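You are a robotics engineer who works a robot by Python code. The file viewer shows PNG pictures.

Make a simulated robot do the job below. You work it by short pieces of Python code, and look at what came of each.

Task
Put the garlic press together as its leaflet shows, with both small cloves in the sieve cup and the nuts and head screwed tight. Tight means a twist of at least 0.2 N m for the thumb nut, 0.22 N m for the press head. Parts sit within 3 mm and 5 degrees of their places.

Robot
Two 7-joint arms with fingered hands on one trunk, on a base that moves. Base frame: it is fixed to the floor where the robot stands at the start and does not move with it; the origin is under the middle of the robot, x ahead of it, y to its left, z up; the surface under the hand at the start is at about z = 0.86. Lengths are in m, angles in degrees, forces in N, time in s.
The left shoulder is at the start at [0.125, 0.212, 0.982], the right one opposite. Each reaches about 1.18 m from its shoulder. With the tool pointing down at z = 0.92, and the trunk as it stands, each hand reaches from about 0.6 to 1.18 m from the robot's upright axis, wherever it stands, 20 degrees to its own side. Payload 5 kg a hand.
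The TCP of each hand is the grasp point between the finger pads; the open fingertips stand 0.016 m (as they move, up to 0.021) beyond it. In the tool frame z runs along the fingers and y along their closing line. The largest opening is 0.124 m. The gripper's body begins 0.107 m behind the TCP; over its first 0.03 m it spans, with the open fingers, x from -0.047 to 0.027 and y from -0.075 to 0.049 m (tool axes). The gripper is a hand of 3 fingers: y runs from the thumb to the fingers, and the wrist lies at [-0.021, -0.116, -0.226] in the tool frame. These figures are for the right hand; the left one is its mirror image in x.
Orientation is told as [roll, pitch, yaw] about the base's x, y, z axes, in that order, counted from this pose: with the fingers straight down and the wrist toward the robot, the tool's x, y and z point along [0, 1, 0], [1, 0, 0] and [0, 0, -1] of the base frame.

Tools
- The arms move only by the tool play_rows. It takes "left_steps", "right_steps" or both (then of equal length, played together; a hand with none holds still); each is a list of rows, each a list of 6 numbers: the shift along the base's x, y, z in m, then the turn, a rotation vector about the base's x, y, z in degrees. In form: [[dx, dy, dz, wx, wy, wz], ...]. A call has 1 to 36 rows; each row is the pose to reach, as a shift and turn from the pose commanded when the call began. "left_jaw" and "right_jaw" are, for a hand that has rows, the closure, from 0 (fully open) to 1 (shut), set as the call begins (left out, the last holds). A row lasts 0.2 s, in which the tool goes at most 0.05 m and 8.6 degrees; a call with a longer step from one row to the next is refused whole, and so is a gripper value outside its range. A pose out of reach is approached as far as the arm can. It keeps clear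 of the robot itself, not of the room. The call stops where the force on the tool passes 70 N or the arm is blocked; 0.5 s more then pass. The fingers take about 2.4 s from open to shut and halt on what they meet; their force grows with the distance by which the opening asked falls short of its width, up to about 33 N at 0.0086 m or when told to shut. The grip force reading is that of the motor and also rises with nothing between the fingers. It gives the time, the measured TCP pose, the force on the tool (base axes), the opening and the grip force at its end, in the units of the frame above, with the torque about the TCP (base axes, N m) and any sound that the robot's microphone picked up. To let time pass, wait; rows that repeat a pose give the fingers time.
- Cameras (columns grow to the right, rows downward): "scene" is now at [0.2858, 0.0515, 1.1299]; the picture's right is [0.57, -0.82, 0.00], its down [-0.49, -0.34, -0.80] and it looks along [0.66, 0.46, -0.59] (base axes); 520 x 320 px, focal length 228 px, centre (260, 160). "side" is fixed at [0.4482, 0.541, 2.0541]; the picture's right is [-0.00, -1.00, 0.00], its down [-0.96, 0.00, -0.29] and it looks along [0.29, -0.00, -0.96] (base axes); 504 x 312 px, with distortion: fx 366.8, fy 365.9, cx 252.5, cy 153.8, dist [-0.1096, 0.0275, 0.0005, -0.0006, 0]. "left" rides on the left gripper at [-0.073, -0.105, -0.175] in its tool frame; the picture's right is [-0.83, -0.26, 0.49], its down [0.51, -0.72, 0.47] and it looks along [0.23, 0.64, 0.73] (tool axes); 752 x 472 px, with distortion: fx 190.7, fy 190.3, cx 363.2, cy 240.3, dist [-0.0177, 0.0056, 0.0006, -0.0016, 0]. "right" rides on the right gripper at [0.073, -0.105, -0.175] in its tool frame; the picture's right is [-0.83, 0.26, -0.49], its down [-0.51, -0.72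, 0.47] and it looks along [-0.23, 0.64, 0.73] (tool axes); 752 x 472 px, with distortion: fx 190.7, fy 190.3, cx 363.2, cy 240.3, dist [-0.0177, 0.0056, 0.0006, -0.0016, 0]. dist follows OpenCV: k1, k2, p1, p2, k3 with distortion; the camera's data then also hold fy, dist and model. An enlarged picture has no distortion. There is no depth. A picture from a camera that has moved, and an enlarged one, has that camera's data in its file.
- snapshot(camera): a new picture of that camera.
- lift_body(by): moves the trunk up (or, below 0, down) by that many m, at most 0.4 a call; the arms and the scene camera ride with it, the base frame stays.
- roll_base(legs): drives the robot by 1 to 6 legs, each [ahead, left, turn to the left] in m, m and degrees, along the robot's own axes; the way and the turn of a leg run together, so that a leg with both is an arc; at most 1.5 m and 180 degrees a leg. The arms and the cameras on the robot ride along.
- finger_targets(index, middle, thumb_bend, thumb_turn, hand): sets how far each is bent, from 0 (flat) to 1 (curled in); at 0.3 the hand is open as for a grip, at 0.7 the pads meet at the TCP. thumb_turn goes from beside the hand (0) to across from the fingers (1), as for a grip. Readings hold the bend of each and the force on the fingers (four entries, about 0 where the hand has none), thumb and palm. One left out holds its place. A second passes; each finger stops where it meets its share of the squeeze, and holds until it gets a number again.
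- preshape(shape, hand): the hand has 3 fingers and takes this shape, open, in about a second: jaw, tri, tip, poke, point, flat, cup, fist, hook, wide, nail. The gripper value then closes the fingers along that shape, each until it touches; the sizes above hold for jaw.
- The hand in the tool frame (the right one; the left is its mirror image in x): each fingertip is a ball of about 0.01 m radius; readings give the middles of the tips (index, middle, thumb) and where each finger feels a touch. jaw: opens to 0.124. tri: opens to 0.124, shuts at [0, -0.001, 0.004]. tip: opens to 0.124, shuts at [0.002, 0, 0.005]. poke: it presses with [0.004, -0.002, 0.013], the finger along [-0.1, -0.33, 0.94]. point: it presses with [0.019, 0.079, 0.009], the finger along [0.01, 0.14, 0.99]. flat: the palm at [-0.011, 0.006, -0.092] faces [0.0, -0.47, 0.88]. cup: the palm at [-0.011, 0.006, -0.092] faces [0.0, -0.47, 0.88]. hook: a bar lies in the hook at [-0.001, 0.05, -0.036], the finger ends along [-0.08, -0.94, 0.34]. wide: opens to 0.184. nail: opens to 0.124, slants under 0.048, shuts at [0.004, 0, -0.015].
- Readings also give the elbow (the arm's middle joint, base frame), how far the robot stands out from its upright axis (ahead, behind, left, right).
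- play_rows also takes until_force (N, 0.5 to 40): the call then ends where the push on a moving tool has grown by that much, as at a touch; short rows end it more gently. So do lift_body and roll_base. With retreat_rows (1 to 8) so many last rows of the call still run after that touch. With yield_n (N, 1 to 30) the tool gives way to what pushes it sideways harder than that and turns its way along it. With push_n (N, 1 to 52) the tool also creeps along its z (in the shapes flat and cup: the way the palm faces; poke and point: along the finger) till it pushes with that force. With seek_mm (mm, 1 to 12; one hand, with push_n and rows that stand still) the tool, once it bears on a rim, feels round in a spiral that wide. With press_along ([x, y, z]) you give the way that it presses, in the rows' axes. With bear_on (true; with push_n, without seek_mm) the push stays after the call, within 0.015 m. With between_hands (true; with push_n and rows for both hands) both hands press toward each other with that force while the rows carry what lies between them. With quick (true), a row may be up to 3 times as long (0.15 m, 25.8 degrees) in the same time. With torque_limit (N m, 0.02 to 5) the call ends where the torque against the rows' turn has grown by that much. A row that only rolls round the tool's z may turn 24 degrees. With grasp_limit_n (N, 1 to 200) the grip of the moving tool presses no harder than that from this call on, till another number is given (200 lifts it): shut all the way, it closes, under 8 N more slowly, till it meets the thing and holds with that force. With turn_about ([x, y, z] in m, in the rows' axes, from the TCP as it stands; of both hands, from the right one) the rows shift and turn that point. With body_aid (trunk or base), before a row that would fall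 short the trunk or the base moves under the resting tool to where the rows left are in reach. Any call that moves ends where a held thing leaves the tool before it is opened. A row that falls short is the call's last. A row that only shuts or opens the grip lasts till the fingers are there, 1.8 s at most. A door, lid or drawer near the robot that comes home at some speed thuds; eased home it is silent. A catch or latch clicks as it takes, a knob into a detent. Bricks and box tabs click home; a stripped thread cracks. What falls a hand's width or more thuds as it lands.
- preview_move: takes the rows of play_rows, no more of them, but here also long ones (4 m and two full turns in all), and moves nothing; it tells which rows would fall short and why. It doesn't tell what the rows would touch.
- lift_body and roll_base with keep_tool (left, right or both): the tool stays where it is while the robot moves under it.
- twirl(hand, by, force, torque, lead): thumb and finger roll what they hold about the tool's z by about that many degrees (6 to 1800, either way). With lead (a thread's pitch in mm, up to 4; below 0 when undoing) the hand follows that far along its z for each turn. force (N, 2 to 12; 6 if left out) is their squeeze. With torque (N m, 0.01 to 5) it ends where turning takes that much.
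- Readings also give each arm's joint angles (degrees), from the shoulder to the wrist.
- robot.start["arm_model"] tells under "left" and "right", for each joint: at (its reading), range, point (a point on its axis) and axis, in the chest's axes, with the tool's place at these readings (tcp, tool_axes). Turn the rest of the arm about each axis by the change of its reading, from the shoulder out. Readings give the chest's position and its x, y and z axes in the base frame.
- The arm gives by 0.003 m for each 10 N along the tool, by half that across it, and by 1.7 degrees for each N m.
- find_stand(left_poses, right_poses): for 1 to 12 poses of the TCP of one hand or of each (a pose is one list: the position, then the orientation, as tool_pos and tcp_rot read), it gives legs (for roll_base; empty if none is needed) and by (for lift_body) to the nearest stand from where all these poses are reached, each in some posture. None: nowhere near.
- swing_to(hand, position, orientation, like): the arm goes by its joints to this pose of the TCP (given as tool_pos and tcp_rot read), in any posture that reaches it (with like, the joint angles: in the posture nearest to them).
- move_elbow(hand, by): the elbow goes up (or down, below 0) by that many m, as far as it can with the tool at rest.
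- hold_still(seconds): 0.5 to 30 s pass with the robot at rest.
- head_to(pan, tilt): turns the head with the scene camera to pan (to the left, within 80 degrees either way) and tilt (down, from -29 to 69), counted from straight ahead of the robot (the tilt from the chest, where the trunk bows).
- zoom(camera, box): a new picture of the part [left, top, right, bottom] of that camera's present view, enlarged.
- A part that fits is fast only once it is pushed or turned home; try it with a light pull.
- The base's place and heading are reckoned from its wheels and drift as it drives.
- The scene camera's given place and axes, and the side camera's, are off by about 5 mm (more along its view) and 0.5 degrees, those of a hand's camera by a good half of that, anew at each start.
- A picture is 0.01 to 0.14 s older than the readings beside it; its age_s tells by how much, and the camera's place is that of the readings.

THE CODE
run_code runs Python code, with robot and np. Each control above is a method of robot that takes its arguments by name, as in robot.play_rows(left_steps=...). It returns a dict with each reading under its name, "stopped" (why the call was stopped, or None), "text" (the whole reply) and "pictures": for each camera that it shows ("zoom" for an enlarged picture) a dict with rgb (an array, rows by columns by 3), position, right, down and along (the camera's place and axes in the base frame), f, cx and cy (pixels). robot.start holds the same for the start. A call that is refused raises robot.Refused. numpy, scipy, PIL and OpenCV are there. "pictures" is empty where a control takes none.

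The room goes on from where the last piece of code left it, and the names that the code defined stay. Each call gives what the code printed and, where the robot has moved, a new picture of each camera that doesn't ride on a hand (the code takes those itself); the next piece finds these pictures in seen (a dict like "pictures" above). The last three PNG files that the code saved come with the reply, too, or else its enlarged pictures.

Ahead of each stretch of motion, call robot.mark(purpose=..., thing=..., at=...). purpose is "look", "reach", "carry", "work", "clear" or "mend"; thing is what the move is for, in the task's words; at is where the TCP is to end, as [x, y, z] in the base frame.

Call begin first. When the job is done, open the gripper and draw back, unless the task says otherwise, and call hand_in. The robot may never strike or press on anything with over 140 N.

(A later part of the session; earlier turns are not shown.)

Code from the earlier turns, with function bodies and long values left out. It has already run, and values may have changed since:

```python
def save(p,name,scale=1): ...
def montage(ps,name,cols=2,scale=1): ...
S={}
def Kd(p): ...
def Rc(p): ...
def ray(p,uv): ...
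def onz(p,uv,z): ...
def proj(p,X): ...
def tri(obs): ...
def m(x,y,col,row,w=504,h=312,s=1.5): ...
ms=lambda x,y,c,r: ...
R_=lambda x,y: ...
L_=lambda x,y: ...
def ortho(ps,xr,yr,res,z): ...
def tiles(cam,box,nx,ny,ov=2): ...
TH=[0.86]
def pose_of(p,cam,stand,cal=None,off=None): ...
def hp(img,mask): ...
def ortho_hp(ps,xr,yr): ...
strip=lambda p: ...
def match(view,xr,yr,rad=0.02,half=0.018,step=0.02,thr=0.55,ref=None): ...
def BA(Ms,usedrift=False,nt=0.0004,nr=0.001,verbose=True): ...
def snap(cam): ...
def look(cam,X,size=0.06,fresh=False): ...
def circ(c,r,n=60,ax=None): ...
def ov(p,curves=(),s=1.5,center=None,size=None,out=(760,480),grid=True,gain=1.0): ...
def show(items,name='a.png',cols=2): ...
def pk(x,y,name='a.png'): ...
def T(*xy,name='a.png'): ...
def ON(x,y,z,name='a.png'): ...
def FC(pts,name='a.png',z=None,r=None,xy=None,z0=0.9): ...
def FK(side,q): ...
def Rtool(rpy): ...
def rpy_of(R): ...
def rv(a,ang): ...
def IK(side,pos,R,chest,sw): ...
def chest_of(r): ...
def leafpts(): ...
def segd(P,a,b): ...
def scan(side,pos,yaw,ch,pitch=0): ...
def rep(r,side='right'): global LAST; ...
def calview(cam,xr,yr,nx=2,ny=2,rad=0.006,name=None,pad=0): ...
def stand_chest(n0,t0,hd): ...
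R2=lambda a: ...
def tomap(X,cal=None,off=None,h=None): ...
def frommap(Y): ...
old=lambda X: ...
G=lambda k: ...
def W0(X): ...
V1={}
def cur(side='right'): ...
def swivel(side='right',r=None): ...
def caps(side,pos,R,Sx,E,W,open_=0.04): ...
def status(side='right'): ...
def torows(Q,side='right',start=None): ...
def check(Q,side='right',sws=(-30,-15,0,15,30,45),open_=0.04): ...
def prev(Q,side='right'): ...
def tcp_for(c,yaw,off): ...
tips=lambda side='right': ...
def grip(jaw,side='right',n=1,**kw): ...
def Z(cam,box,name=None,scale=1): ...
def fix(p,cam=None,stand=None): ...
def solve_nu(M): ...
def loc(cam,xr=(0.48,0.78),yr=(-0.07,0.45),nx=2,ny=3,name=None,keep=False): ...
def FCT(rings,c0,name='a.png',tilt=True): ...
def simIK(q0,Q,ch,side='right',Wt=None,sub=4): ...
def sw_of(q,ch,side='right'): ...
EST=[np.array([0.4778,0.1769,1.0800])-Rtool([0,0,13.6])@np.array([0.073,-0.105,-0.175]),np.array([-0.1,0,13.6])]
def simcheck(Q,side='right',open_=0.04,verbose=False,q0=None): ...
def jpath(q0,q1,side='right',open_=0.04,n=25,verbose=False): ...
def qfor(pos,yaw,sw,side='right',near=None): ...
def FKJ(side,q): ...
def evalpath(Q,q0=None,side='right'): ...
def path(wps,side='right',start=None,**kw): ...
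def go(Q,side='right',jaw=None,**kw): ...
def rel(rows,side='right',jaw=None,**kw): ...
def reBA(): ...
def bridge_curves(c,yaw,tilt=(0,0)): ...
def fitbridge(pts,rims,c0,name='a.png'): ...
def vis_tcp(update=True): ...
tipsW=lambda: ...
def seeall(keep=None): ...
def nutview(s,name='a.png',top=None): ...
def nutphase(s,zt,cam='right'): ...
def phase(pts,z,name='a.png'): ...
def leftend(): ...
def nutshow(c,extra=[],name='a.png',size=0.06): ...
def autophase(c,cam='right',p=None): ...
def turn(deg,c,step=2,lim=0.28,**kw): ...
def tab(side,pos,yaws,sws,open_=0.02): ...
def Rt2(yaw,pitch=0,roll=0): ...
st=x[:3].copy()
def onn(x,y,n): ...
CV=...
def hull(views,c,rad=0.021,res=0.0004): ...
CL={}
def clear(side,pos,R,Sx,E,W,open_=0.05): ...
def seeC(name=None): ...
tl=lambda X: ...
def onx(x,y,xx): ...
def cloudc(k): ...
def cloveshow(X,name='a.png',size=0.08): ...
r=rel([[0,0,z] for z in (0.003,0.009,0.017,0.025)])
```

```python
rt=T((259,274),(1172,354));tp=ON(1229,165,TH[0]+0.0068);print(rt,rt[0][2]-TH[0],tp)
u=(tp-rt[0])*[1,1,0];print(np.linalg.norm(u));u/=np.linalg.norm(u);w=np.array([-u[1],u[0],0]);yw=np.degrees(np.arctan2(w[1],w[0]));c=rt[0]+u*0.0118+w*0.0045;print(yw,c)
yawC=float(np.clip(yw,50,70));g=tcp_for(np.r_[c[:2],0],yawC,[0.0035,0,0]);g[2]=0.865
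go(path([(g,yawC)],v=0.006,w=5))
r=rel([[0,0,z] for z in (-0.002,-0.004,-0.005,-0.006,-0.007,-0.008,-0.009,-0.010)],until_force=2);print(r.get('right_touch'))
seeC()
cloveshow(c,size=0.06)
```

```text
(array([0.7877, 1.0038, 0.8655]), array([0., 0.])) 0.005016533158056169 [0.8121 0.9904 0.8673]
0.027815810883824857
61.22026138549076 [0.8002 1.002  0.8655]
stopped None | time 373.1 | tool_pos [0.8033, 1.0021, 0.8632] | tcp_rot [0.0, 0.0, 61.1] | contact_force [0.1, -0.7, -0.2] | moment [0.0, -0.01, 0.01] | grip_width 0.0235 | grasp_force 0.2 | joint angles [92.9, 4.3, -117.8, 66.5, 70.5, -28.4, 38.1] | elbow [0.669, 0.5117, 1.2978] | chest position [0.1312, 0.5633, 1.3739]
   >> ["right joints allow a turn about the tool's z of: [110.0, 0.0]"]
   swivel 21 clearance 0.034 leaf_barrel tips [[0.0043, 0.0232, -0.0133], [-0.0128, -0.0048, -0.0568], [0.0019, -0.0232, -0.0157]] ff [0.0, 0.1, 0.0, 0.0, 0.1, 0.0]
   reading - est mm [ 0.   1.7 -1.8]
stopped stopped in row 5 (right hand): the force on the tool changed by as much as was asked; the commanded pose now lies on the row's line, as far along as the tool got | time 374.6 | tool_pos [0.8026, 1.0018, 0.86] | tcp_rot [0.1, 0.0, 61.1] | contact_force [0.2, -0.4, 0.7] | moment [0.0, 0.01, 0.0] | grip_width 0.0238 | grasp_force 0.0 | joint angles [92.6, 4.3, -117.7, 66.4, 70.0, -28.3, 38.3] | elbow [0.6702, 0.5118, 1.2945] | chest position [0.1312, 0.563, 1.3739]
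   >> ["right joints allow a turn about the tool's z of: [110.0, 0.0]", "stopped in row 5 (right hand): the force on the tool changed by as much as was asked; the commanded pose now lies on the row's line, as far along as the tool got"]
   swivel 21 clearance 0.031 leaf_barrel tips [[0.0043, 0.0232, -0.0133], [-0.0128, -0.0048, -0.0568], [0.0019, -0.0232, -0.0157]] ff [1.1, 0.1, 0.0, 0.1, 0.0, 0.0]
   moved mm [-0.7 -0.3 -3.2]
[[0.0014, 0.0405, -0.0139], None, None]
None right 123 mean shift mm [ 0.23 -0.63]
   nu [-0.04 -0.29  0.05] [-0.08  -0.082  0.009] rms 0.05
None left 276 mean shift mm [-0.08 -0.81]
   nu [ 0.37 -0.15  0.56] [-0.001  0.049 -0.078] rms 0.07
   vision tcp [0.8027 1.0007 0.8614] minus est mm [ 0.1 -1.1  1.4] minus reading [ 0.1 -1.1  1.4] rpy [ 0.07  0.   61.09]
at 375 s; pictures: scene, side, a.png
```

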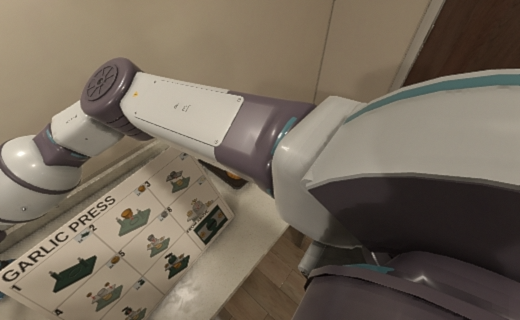

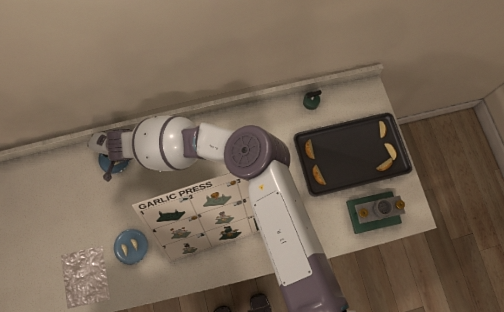

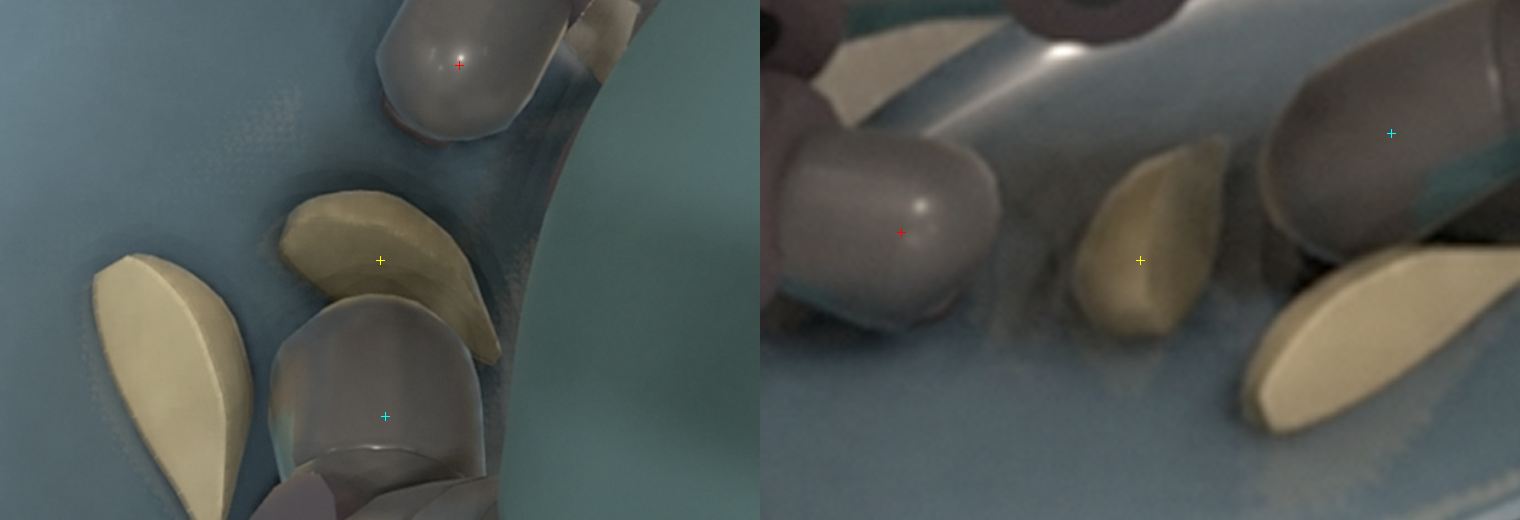

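```python
pc=np.array([0.7915,0.9945,TH[0]+0.007]);tw=EST[0]+Rtool(EST[1])@np.array(r['right_touch'][0])
show([ov(look(k,pc,0.14),[[tw],circ(pc,0.055,48)],center=pc+[0,0,0.005],size=0.12,out=(760,520),gain=1.4) for k in ['right','left']]+[ov(look('left',tw,0.05),[[tw]],center=tw,size=0.06,out=(760,520),gain=1.6),ov(dict(V1['cl2'],nu=CV[4]['nu']),[circ(pc,0.055,48)],center=pc,size=0.13,out=(760,520),gain=1.3)],'a.png',2)
```

```text
at 375 s; pictures: a.png
```

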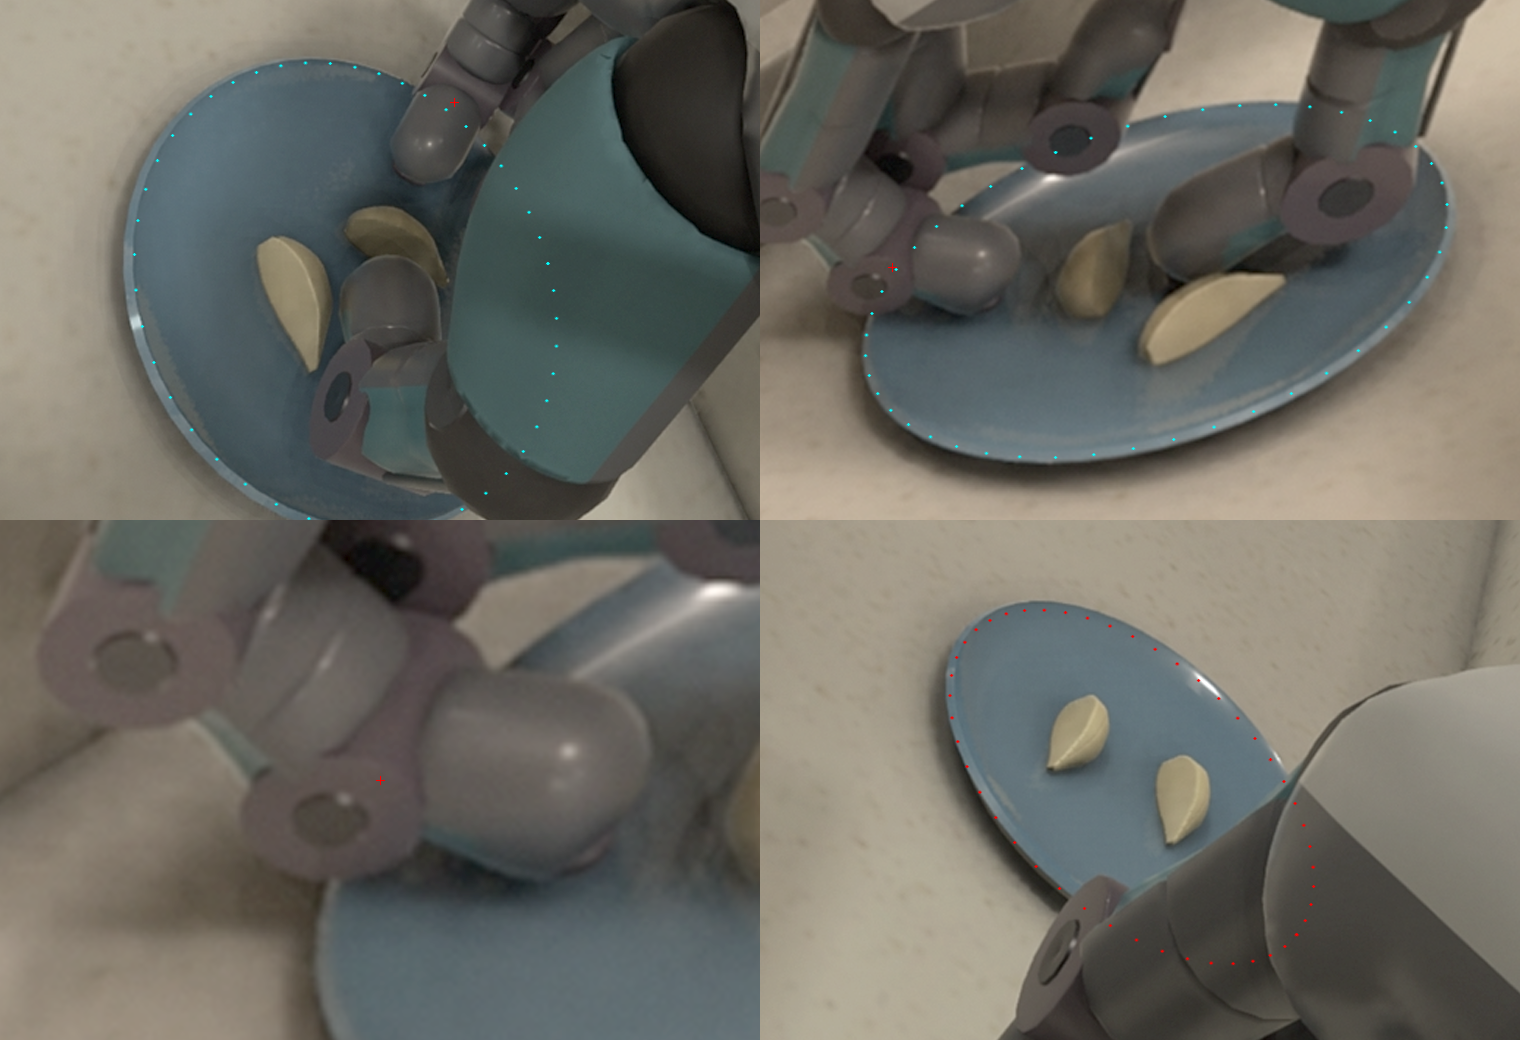

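```python
grip(0.885)
r=rel([[0,0,0]]*7,push_n=3);print(r.get('right_touch'),r.get('right_mean force'))
seeC()
cloveshow(c,size=0.05)
```

```text
stopped None | time 375.9 | tool_pos [0.8026, 1.0016, 0.8597] | tcp_rot [0.0, 0.1, 61.1] | contact_force [0.2, -0.3, 0.3] | moment [0.02, 0.01, 0.02] | grip_width 0.0132 | grasp_force 0.0 | joint angles [92.6, 4.3, -117.7, 66.4, 70.1, -28.4, 38.2] | elbow [0.6702, 0.5118, 1.2945] | chest position [0.1312, 0.5631, 1.3739]
   >> ["right joints allow a turn about the tool's z of: [110.0, 0.0]"]
   swivel 21 clearance 0.031 leaf_barrel tips [[0.0047, 0.0161, -0.0156], [-0.0137, -0.0057, -0.0595], [0.0028, -0.0166, -0.017]] ff [1.2, 0.0, 0.1, 0.1, 0.1, 0.0]
stopped None | time 377.7 | tool_pos [0.8016, 1.0003, 0.8603] | tcp_rot [0.2, -0.3, 61.2] | contact_force [-0.4, 0.1, 3.1] | moment [0.14, -0.05, 0.01] | grip_width 0.0137 | grasp_force 0.1 | joint angles [92.4, 4.4, -117.7, 66.4, 69.7, -28.2, 38.5] | elbow [0.6673, 0.5111, 1.2935] | chest position [0.1309, 0.5628, 1.3739]
   >> ["right joints allow a turn about the tool's z of: [110.0, 0.0]"]
   swivel 21 clearance 0.030 leaf_barrel tips [[0.0053, 0.0174, -0.0138], [-0.0137, -0.0036, -0.0566], [0.0029, -0.0175, -0.0164]] ff [4.0, 0.0, 0.0, 0.0, 0.1, 0.0]
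   moved mm [-1.  -1.3  0.6]
[[0.003, 0.0409, -0.0121], None, None] [-0.34, -0.65, 2.7]
None right 123 mean shift mm [-0.81 -0.46]
   nu [-0.66  0.07 -0.56] [-0.035  0.01  -0.015] rms 0.06
None left 280 mean shift mm [-2.08 -0.31]
   nu [-0.97  0.36  0.96] [-0.053  0.132 -0.024] rms 0.08
   vision tcp [0.8024 1.0008 0.8607] minus est mm [0.8 0.5 0.4] minus reading [0.8 0.5 0.4] rpy [ 0.07 -0.2  61.1 ]
at 378 s; pictures: scene, side, a.png
```

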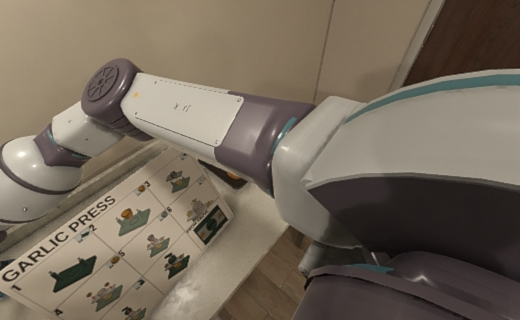

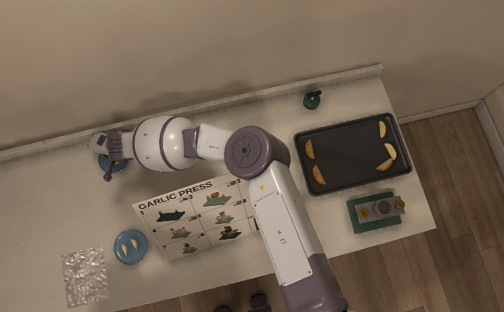

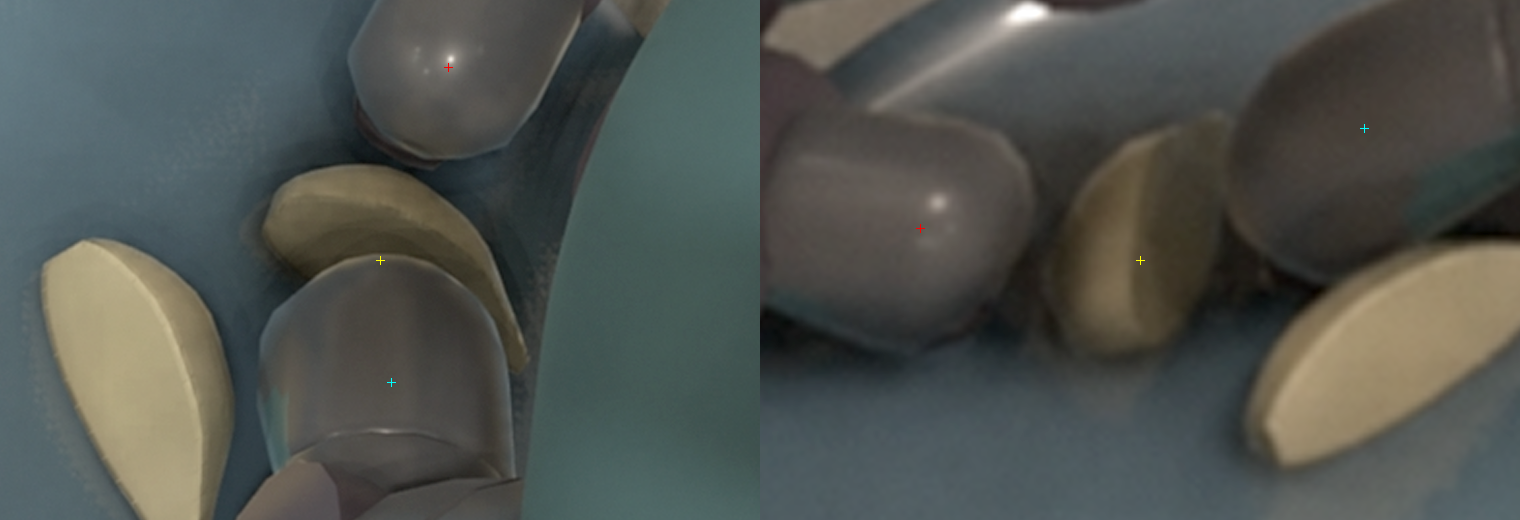

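```python
oriN=rpy_of(Rt2(61,-4));Rn=Rtool(oriN);Rt=Rtool(EST[1]);piv=np.array([0.0035,0,-0.003])
pn=EST[0]+Rt@piv-Rn@piv-Rt@[0,0.001,0]
Q=path([(pn,oriN)],w=1.5);simcheck(np.r_[Q,Q[-1:]-[0,0,0.003,0,0,0]],open_=0.012)
rows=torows(Q,'right',EST)
r=rel(rows+[rows[-1]]*5,push_n=3);print(r.get('right_touch'),r.get('right_mean force'))
seeC()
cloveshow(c,size=0.05)
```

```text
rows 7 sw [21, 21, 20, 20, 19, 19, 19] 
  min clear 0.018 leaf_barrel row 7 margins [ 78.  28.  29.  65.  95.  87. 125.] min|q6| 26.0 max step [0. 1. 0. 1. 3. 1. 2.] end [  91.    6. -117.   69.   59.  -26.   47.]
stopped None | time 380.4 | tool_pos [0.8021, 1.0008, 0.8594] | tcp_rot [0.0, -3.8, 61.2] | contact_force [0.1, 0.4, 4.1] | moment [-0.06, 0.06, -0.01] | grip_width 0.0147 | grasp_force 0.0 | joint angles [91.4, 6.2, -116.6, 69.1, 59.6, -26.4, 46.1] | elbow [0.6707, 0.4976, 1.2844] | chest position [0.131, 0.5629, 1.3739]
   >> ["right joints allow a turn about the tool's z of: [120.0, 0.0]"]
   swivel 19 clearance 0.020 leaf_barrel tips [[0.0053, 0.0174, -0.0138], [-0.0137, -0.0036, -0.0566], [0.0027, -0.0179, -0.0174]] ff [0.3, 0.0, 0.0, 0.1, 3.5, 0.0]
   moved mm [ 0.5  0.5 -0.9]
[[0.0102, 0.0108, -0.0037], None, [0.0029, -0.0188, -0.0059]] [0.61, 0.2, 3.82]
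None right 129 mean shift mm [-1.15 -0.54]
   nu [-0.96 -0.04 -0.8 ] [-0.    -0.018  0.017] rms 0.07
None left 276 mean shift mm [-2.17 -0.28]
   nu [-1.05  0.42  0.88] [-0.056  0.129 -0.026] rms 0.08
   vision tcp [0.8015 1.0003 0.8593] minus est mm [-0.6 -0.5 -0.1] minus reading [-0.6 -0.5 -0.1] rpy [-0.09 -3.79 61.1 ]
at 380 s; pictures: scene, side, a.png
```

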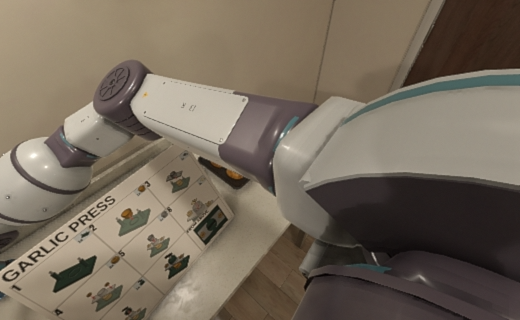

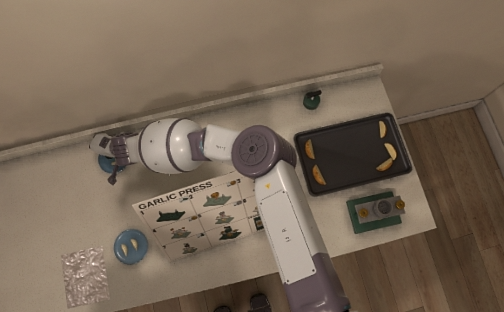

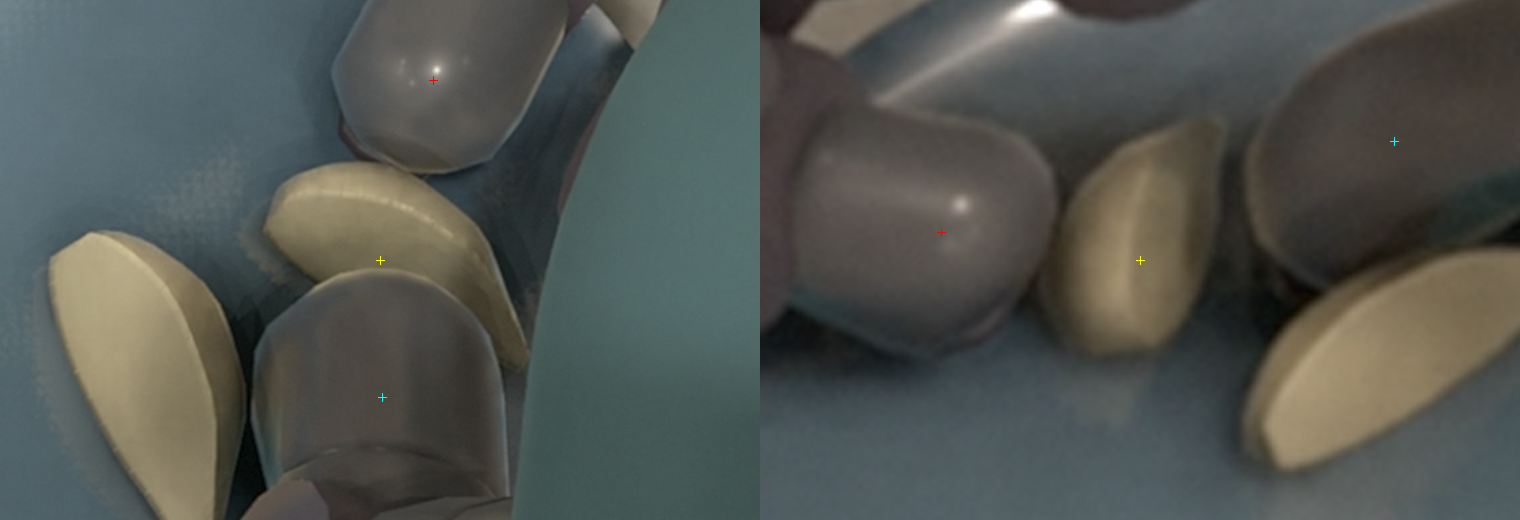

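```python
print(EST, CL)
seeC(); cloveshow(np.array([0.800,1.002,0.867]))
```

```text
[array([0.8015, 1.0003, 0.8593]), array([-0.0947, -3.791 , 61.0964])] {'c1': {'a': array([0.7923, 1.0103, 0.8678]), 'u': array([ 0.5047, -0.8633, -0.    ]), 'w': array([0.8633, 0.5047, 0.    ]), 's': np.float64(0.012801571913986051), 'g': array([[0.7919, 1.0091, 0.8661],
       [0.7919, 1.0095, 0.8657],
       [0.7919, 1.0095, 0.8661],
       ...,
       [0.8099, 1.0047, 0.8629],
       [0.8099, 1.0051, 0.8621],
       [0.8099, 1.0051, 0.8625]], shape=(64399, 3)), 'c': array([0.8022, 1.0024, 0.8678])}, 'c2': {'a': array([0.7653, 1.0001, 0.8676]), 'u': array([ 0.2889, -0.9574, -0.    ]), 'w': array([0.9574, 0.2889, 0.    ]), 's': np.float64(0.01257475843064019), 'g': array([[0.7649, 0.9957, 0.8641],
       [0.7649, 0.9957, 0.8645],
       [0.7649, 0.9957, 0.8649],
       ...,
       [0.7797, 0.9909, 0.8665],
       [0.7797, 0.9909, 0.8669],
       [0.7797, 0.9909, 0.8673]], shape=(58297, 3)), 'c': array([0.773 , 0.9901, 0.8676])}}
None right 130 mean shift mm [-1.15 -0.55]
   nu [-0.95 -0.04 -0.8 ] [-0.001 -0.018  0.018] rms 0.07
None left 275 mean shift mm [-2.17 -0.27]
   nu [-1.06  0.4   0.88] [-0.055  0.129 -0.024] rms 0.08
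   vision tcp [0.8015 1.0003 0.8593] minus est mm [-0.  0. -0.] minus reading [-0.6 -0.5 -0.1] rpy [-0.09 -3.79 61.1 ]
at 380 s; pictures: a.png
```

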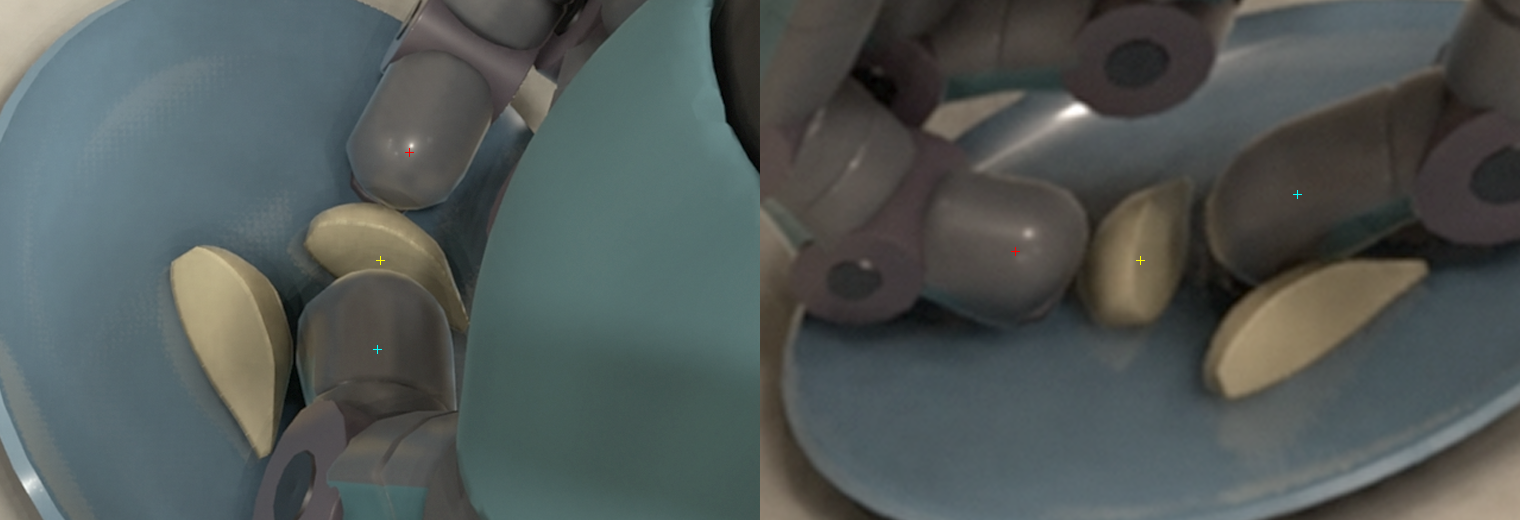

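```python
robot.mark(purpose='reach',thing='small clove',at=[0.8015,1.0003,0.8593])
r=grip(1.0,n=3,grasp_limit_n=5,push_n=3)
print(r['text'])
seeC(); cloveshow(np.array([0.800,1.002,0.867]))
```

```text
stopped None | time 382.1 | tool_pos [0.8024, 1.0006, 0.8596] | tcp_rot [0.0, -3.8, 61.2] | contact_force [-0.5, 0.1, 4.1] | moment [0.01, 0.04, 0.02] | grip_width 0.0049 | grasp_force 5.0 | joint angles [91.4, 6.2, -116.6, 69.0, 59.7, -26.4, 46.0] | elbow [0.6707, 0.4976, 1.2844] | chest position [0.1308, 0.5628, 1.374]
   >> ["right joints allow a turn about the tool's z of: [120.0, 0.0]"]
   swivel 19 clearance 0.020 leaf_barrel tips [[0.0059, 0.0108, -0.0144], [-0.0116, -0.0052, -0.0667], [0.0027, -0.0139, -0.017]] ff [5.4, 0.0, 0.0, 0.1, 5.7, 0.0]
time: 382.1
left_tool_pos: [0.3232, 1.279, 1.1594]
left_tcp_rot: [0.0, 0.0, 18.2]
left_contact_force: [0.1, 0.3, 0.2]
left_mean force: [0.26, -0.3, -0.1]
left_moment: [-0.02, 0.03, 0.01]
left_grip_width: 0.1238
left_grasp_force: 0.0
left_shape: jaw
left_bend: [0.3, 0.3, 0.3, 0.97]
left_finger forces: [0.1, 0.0, 0.1, 0.0, 0.0, 0.1]
left_fingertips: [[-0.0083, 0.0711, 0.0042], [0.0159, 0.0724, 0.0053], [-0.0002, -0.0721, 0.0025]]
left_joint angles: [-49.0, 62.8, 72.5, 122.0, 79.9, -69.8, 6.2]
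left_elbow: [-0.2005, 1.1401, 1.2601]
right_tool_pos: [0.8024, 1.0006, 0.8596]
right_tcp_rot: [0.0, -3.8, 61.2]
right_contact_force: [-0.5, 0.1, 4.1]
right_mean force: [-0.15, -0.59, 2.33]
right_moment: [0.01, 0.04, 0.02]
right_grip_width: 0.0049
right_grasp_force: 5.0
right_shape: nail
right_bend: [0.74, 0.99, 0.5, 1.0]
right_finger forces: [5.4, 0.0, 0.0, 0.1, 5.7, 0.0]
right_fingertips: [[0.0059, 0.0108, -0.0144], [-0.0116, -0.0052, -0.0667], [0.0027, -0.0139, -0.017]]
right_touch: [[0.0026, 0.0043, -0.0096], -, [0.0019, -0.0077, -0.0056]]
right_joint angles: [91.4, 6.2, -116.6, 69.0, 59.7, -26.4, 46.0]
right_elbow: [0.6707, 0.4976, 1.2844]
right joints allow a turn about the tool's z of: [120.0, 0.0]
trunk travel left (down, up): [-0.552, 0.011]
robot x, y, heading: [0.136, 0.5672, 18.0]
stands out: [0.82, 0.26, 0.744, 0.325]
chest position: [0.1308, 0.5628, 1.374]
chest axes: [[0.9371, 0.3077, -0.1646], [-0.312, 0.9501, 0.0001], [0.1564, 0.0512, 0.9864]]
head pan, tilt: [-55.0, 48.1]
None right 128 mean shift mm [-1.06 -0.4 ]
   nu [-0.97  0.02 -0.62] [-0.007 -0.032  0.017] rms 0.07
None left 276 mean shift mm [-2.09 -0.33]
   nu [-1.06  0.46  0.92] [-0.061  0.125 -0.029] rms 0.08
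   vision tcp [0.8019 1.0001 0.8597] minus est mm [ 0.4 -0.2  0.3] minus reading [-0.5 -0.5  0.1] rpy [-0.12 -3.81 61.07]
at 382 s; pictures: scene, side, a.png
```

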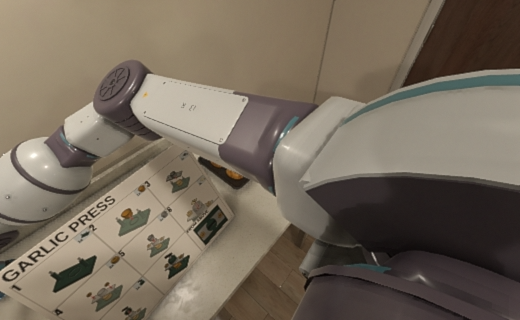

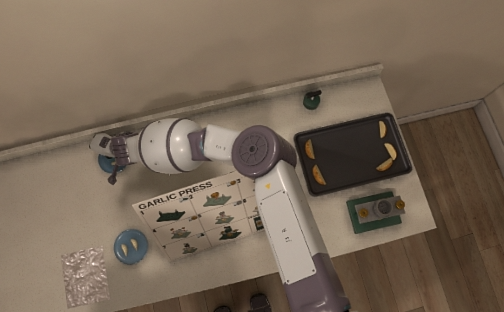

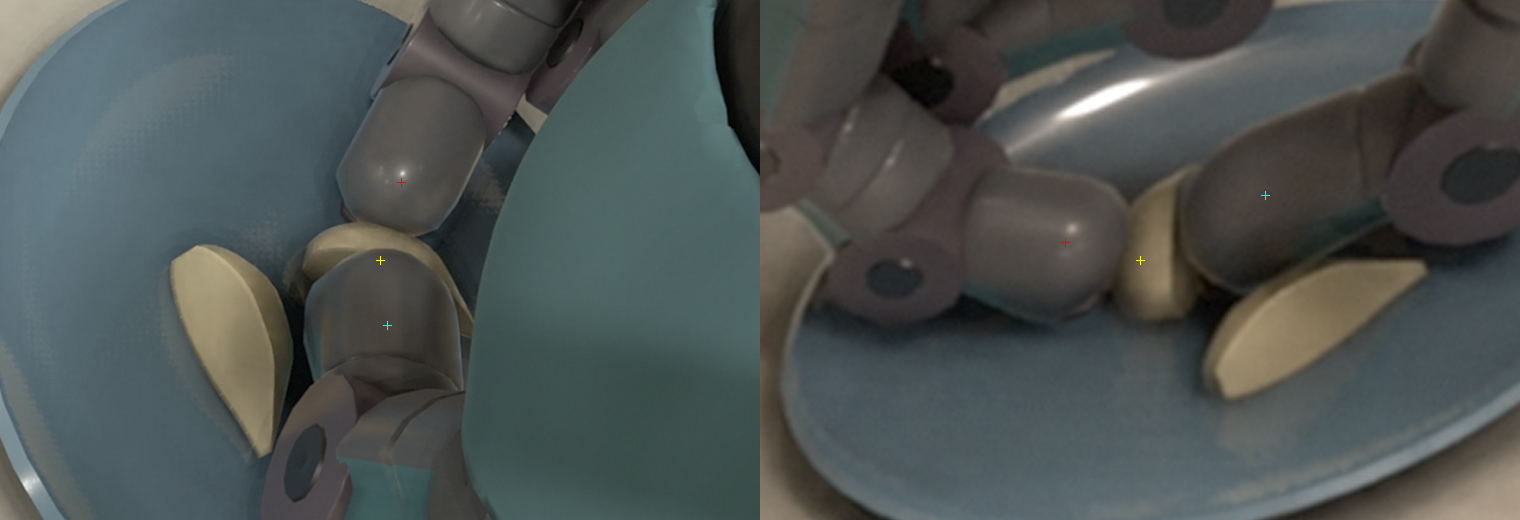

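```python
robot.mark(purpose='carry',thing='small clove',at=[0.598,0.128,0.985])
r=rel([[0,0,z] for z in [0.004,0.010,0.018,0.026,0.034,0.042]])
print(r.get('right_touch'))
seeC(); cloveshow(EST[0]+[0,0,0.005],size=0.1)
```

```text
stopped None | time 384.0 | tool_pos [0.8041, 0.9982, 0.8992] | tcp_rot [0.0, -3.8, 61.2] | contact_force [-0.4, -0.7, -0.5] | moment [0.0, 0.01, -0.01] | grip_width 0.004 | grasp_force 4.3 | joint angles [94.5, 7.5, -115.8, 72.4, 61.8, -28.5, 45.7] | elbow [0.6756, 0.4878, 1.3149] | chest position [0.131, 0.5631, 1.3744]
   >> ["right joints allow a turn about the tool's z of: [120.0, -10.0]"]
   swivel 20 clearance 0.045 leaf_barrel tips [[0.0059, 0.0108, -0.0144], [-0.0118, -0.0038, -0.0689], [0.0027, -0.0139, -0.017]] ff [3.0, 0.0, 0.0, 0.0, 2.8, 0.0]
   moved mm [ 1.7 -2.4 39.6]
[[0.0017, 0.0037, -0.0082], None, [0.0021, -0.0049, -0.01]]
None right 129 mean shift mm [-0.03  0.59]
   nu [-0.08  0.42 -0.21] [ 0.048 -0.024  0.011] rms 0.06
None left 282 mean shift mm [ 1.65 -1.18]
   nu [ 0.57 -0.48  1.84] [ 0.01   0.033 -0.038] rms 0.08
   vision tcp [0.8025 0.9993 0.8999] minus est mm [ 0.6 -0.8 -1.8] minus reading [-1.6  1.1  0.7] rpy [-0.13 -3.78 61.07]
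at 384 s; pictures: scene, side, a.png
```

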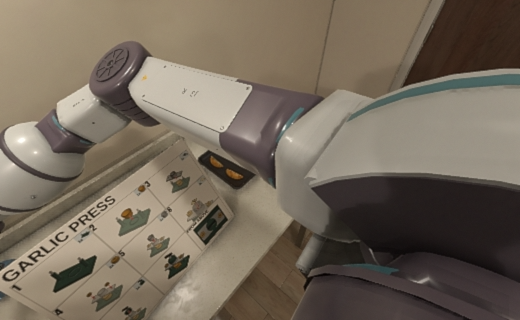

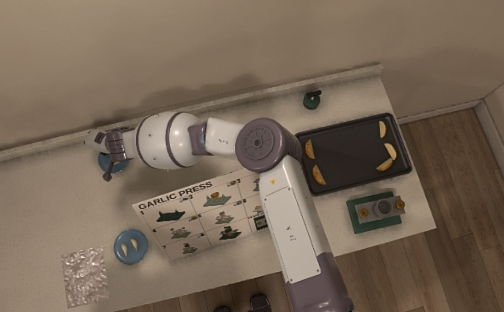

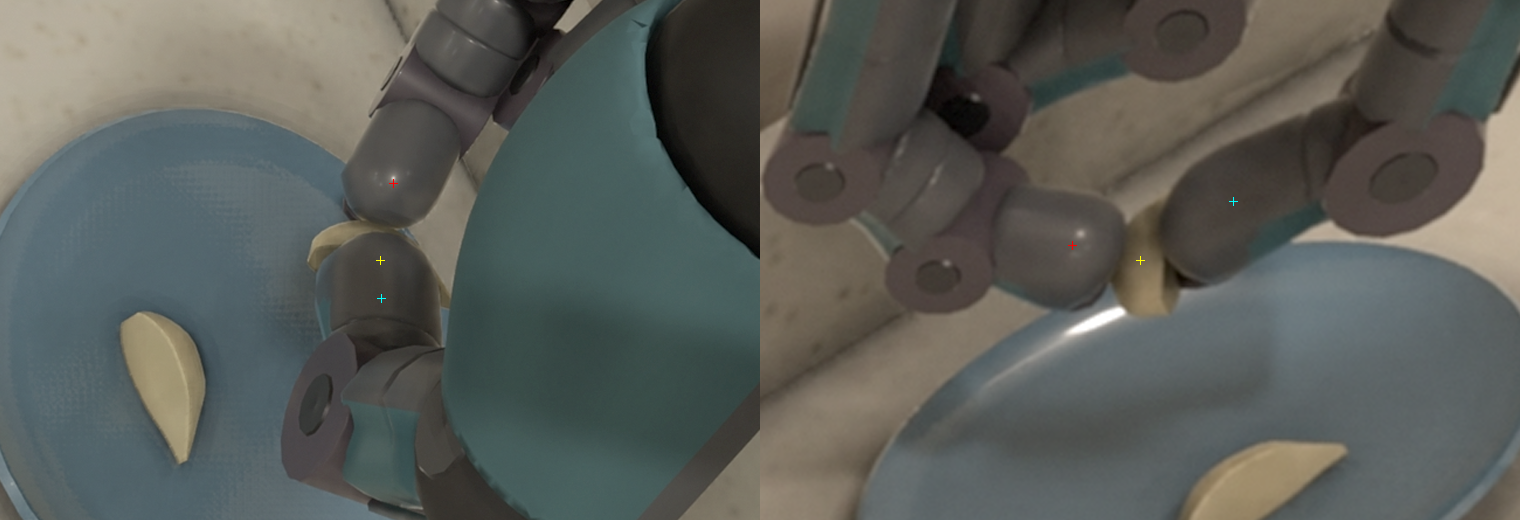

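```python
c=EST[0]+[0,0,0.007]
show([ov(look(k,c,0.05),[[c]],center=c,size=0.05,out=(760,480),gain=1.3) for k in ['right','left']]+[ov(look('side',np.array(X),0.16),[],center=np.array(X),size=0.16,out=(760,480),gain=1.3) for X in [(0.7915,0.9945,0.865),(0.50,0.94,0.865)]],'a.png',2)
Q=path([((0.803,0.995,1.0),62),((0.812,0.95,1.09),65),((0.85,0.72,1.15),75),((0.87,0.40,1.13),90),((0.72,0.16,1.08),65),((0.60,0.128,1.03),35)])
qs=simcheck(Q,open_=0.015)
print(np.array(Q).round(3))
```

```text
rows 32 sw [20, 21, 21, 21, 20, 20, 19, 17, 16, 14, 13, 11, 10, 8, 7, 6, 5, 5, 4, 4, 4, 4, 3, 3, 3, 3, 4, 5, 7, 9, 11, 11] 
  min clear 0.048 wall_fing row 3 margins [ 59.  23.  31.  14.  42.  51. 112.] min|q6| 29.0 max step [3. 6. 1. 5. 6. 5. 9.] end [  95.  124. -105.  130.   90.  -38.  -16.]
[[ 0.803  0.999  0.908 -0.117 -3.334 61.078]
 [ 0.803  0.999  0.933 -0.071 -2.02  61.197]
 [ 0.803  0.997  0.973 -0.014 -0.406 61.616]
 [ 0.803  0.993  1.015  0.     0.    62.264]
 [ 0.806  0.978  1.053  0.     0.    63.314]
 [ 0.811  0.954  1.087  0.     0.    64.786]
 [ 0.818  0.918  1.108  0.     0.    66.627]
 [ 0.825  0.88   1.123  0.     0.    68.324]
 [ 0.833  0.84   1.134  0.     0.    69.969]
 [ 0.84   0.8    1.143  0.     0.    71.617]
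 [ 0.846  0.759  1.148  0.     0.    73.314]
 [ 0.85   0.717  1.15   0.     0.    75.12 ]
 [ 0.854  0.676  1.149  0.     0.    77.243]
 [ 0.858  0.634  1.148  0.     0.    79.658]
 [ 0.861  0.592  1.146  0.     0.    82.178]
 [ 0.864  0.551  1.143  0.     0.    84.635]
 [ 0.867  0.509  1.14   0.     0.    86.856]
 [ 0.869  0.467  1.137  0.     0.    88.649]
 [ 0.87   0.426  1.133  0.     0.    89.776]
 [ 0.869  0.384  1.128  0.     0.    89.863]
 [ 0.86   0.344  1.123  0.     0.    88.483]
 [ 0.844  0.305  1.118  0.     0.    86.092]
 [ 0.824  0.269  1.112  0.     0.    82.977]
 [ 0.801  0.235  1.105  0.     0.    79.239]
 [ 0.774  0.204  1.098  0.     0.    74.852]
 [ 0.745  0.176  1.088  0.     0.    69.634]
 [ 0.71   0.155  1.076  0.     0.    63.015]
 [ 0.678  0.142  1.063  0.     0.    55.545]
 [ 0.649  0.134  1.051  0.     0.    48.074]
 [ 0.622  0.129  1.04   0.     0.    40.977]
 [ 0.606  0.128  1.032  0.     0.    36.494]
 [ 0.6    0.128  1.03   0.     0.    35.   ]]
at 384 s; pictures: a.png
```

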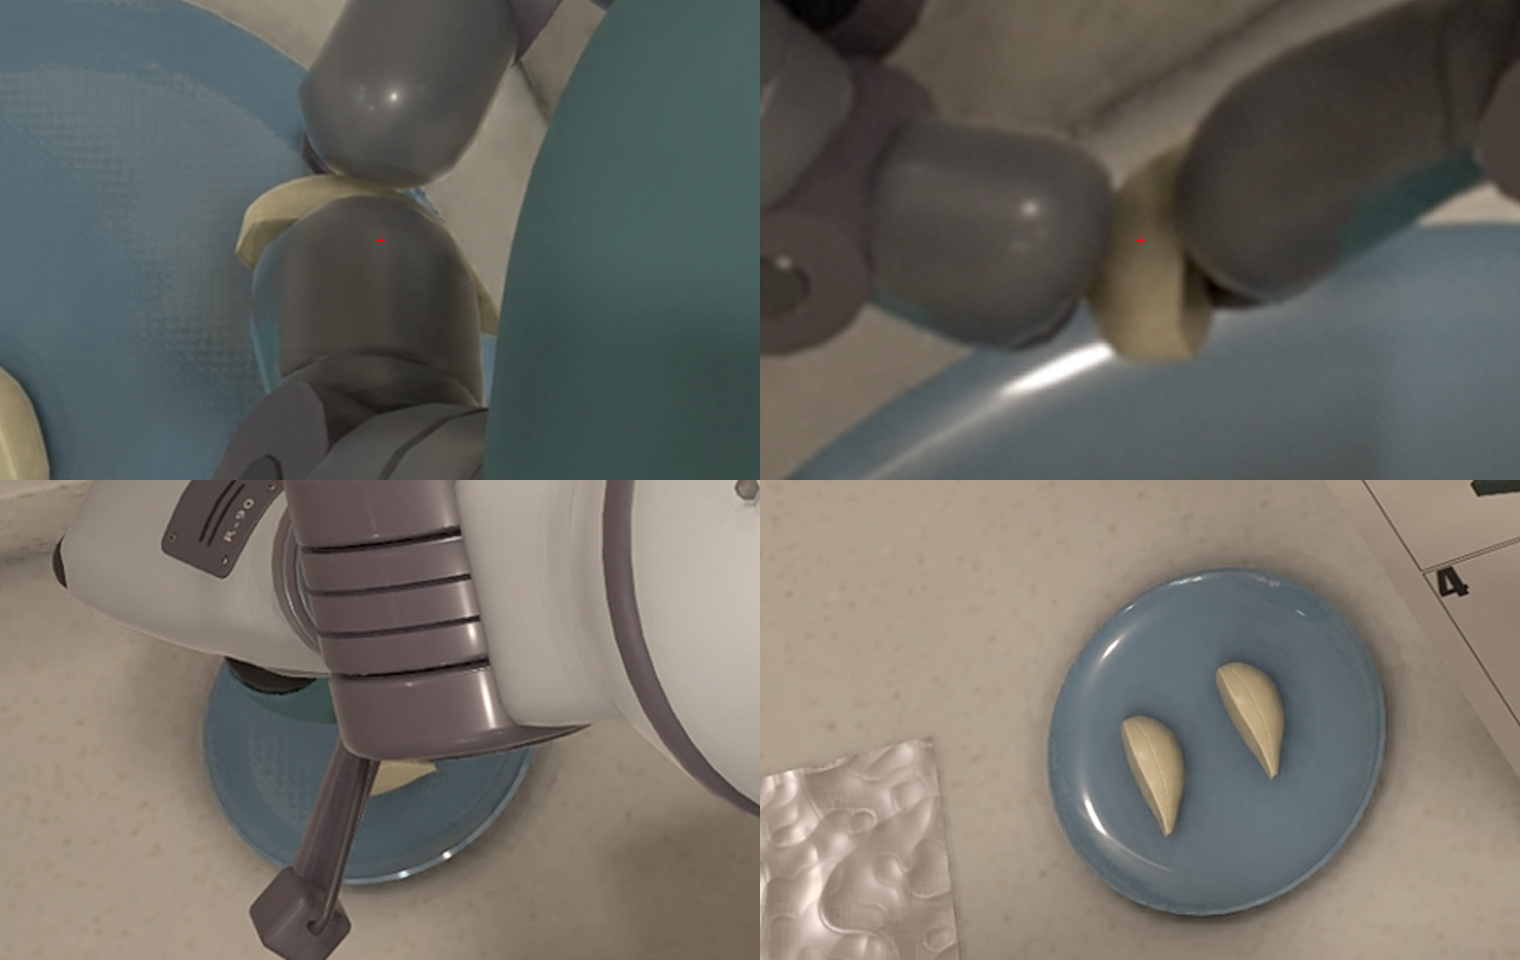

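```python
box=None
p0=look('right',EST[0]+[0,0,0.007],0.05); 
q=fix(S['right']); cc=proj(q,EST[0]+[0,0,0.007])[0]; box=[cc[0]-63,cc[1]-39.5,cc[0]+63,cc[1]+39.5]
A0=np.asarray(Z('right',box)['rgb']).copy()
r=rel([[0,0,0.002*k] for k in range(1,9)])
print(r.get('right_touch'))
A1=np.asarray(Z('right',box)['rgb']).copy()
from PIL import Image
Image.fromarray(np.hstack([A0,A1]).astype('uint8')).save('b.png')
seeC(); cloveshow(EST[0]+[0,0,0.007],size=0.05)
```

```text
stopped None | time 386.0 | tool_pos [0.8037, 1.0, 0.914] | tcp_rot [-0.1, -3.8, 61.2] | contact_force [0.0, -0.2, -0.2] | moment [0.01, 0.01, 0.05] | grip_width 0.004 | grasp_force 5.0 | joint angles [95.5, 7.9, -115.2, 73.5, 62.7, -29.4, 45.1] | elbow [0.679, 0.4815, 1.3219] | chest position [0.1307, 0.5629, 1.3745]
   >> ["right joints allow a turn about the tool's z of: [130.0, -10.0]"]
   swivel 19 clearance 0.050 wall_fing tips [[0.0059, 0.0108, -0.0144], [-0.0118, -0.0038, -0.0689], [0.0026, -0.0128, -0.0176]] ff [2.3, 0.0, 0.0, 0.0, 2.4, 0.0]
   moved mm [-0.4  1.8 14.8]
[[0.0032, 0.0023, -0.0099], None, [0.0032, -0.0051, -0.0121]]
None right 130 mean shift mm [-0.45 -1.62]
   nu [-0.42 -0.9  -0.83] [-0.053 -0.015 -0.05 ] rms 0.06
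None left 281 mean shift mm [ 1.83 -1.29]
   nu [ 0.74 -0.56  1.88] [ 0.009  0.034 -0.04 ] rms 0.08
   vision tcp [0.8027 0.9999 0.9162] minus est mm [0.1 0.6 0.3] minus reading [-1.  -0.1  2.2] rpy [-0.18 -3.84 61.1 ]
at 386 s; pictures: scene, side, b.png, a.png
```

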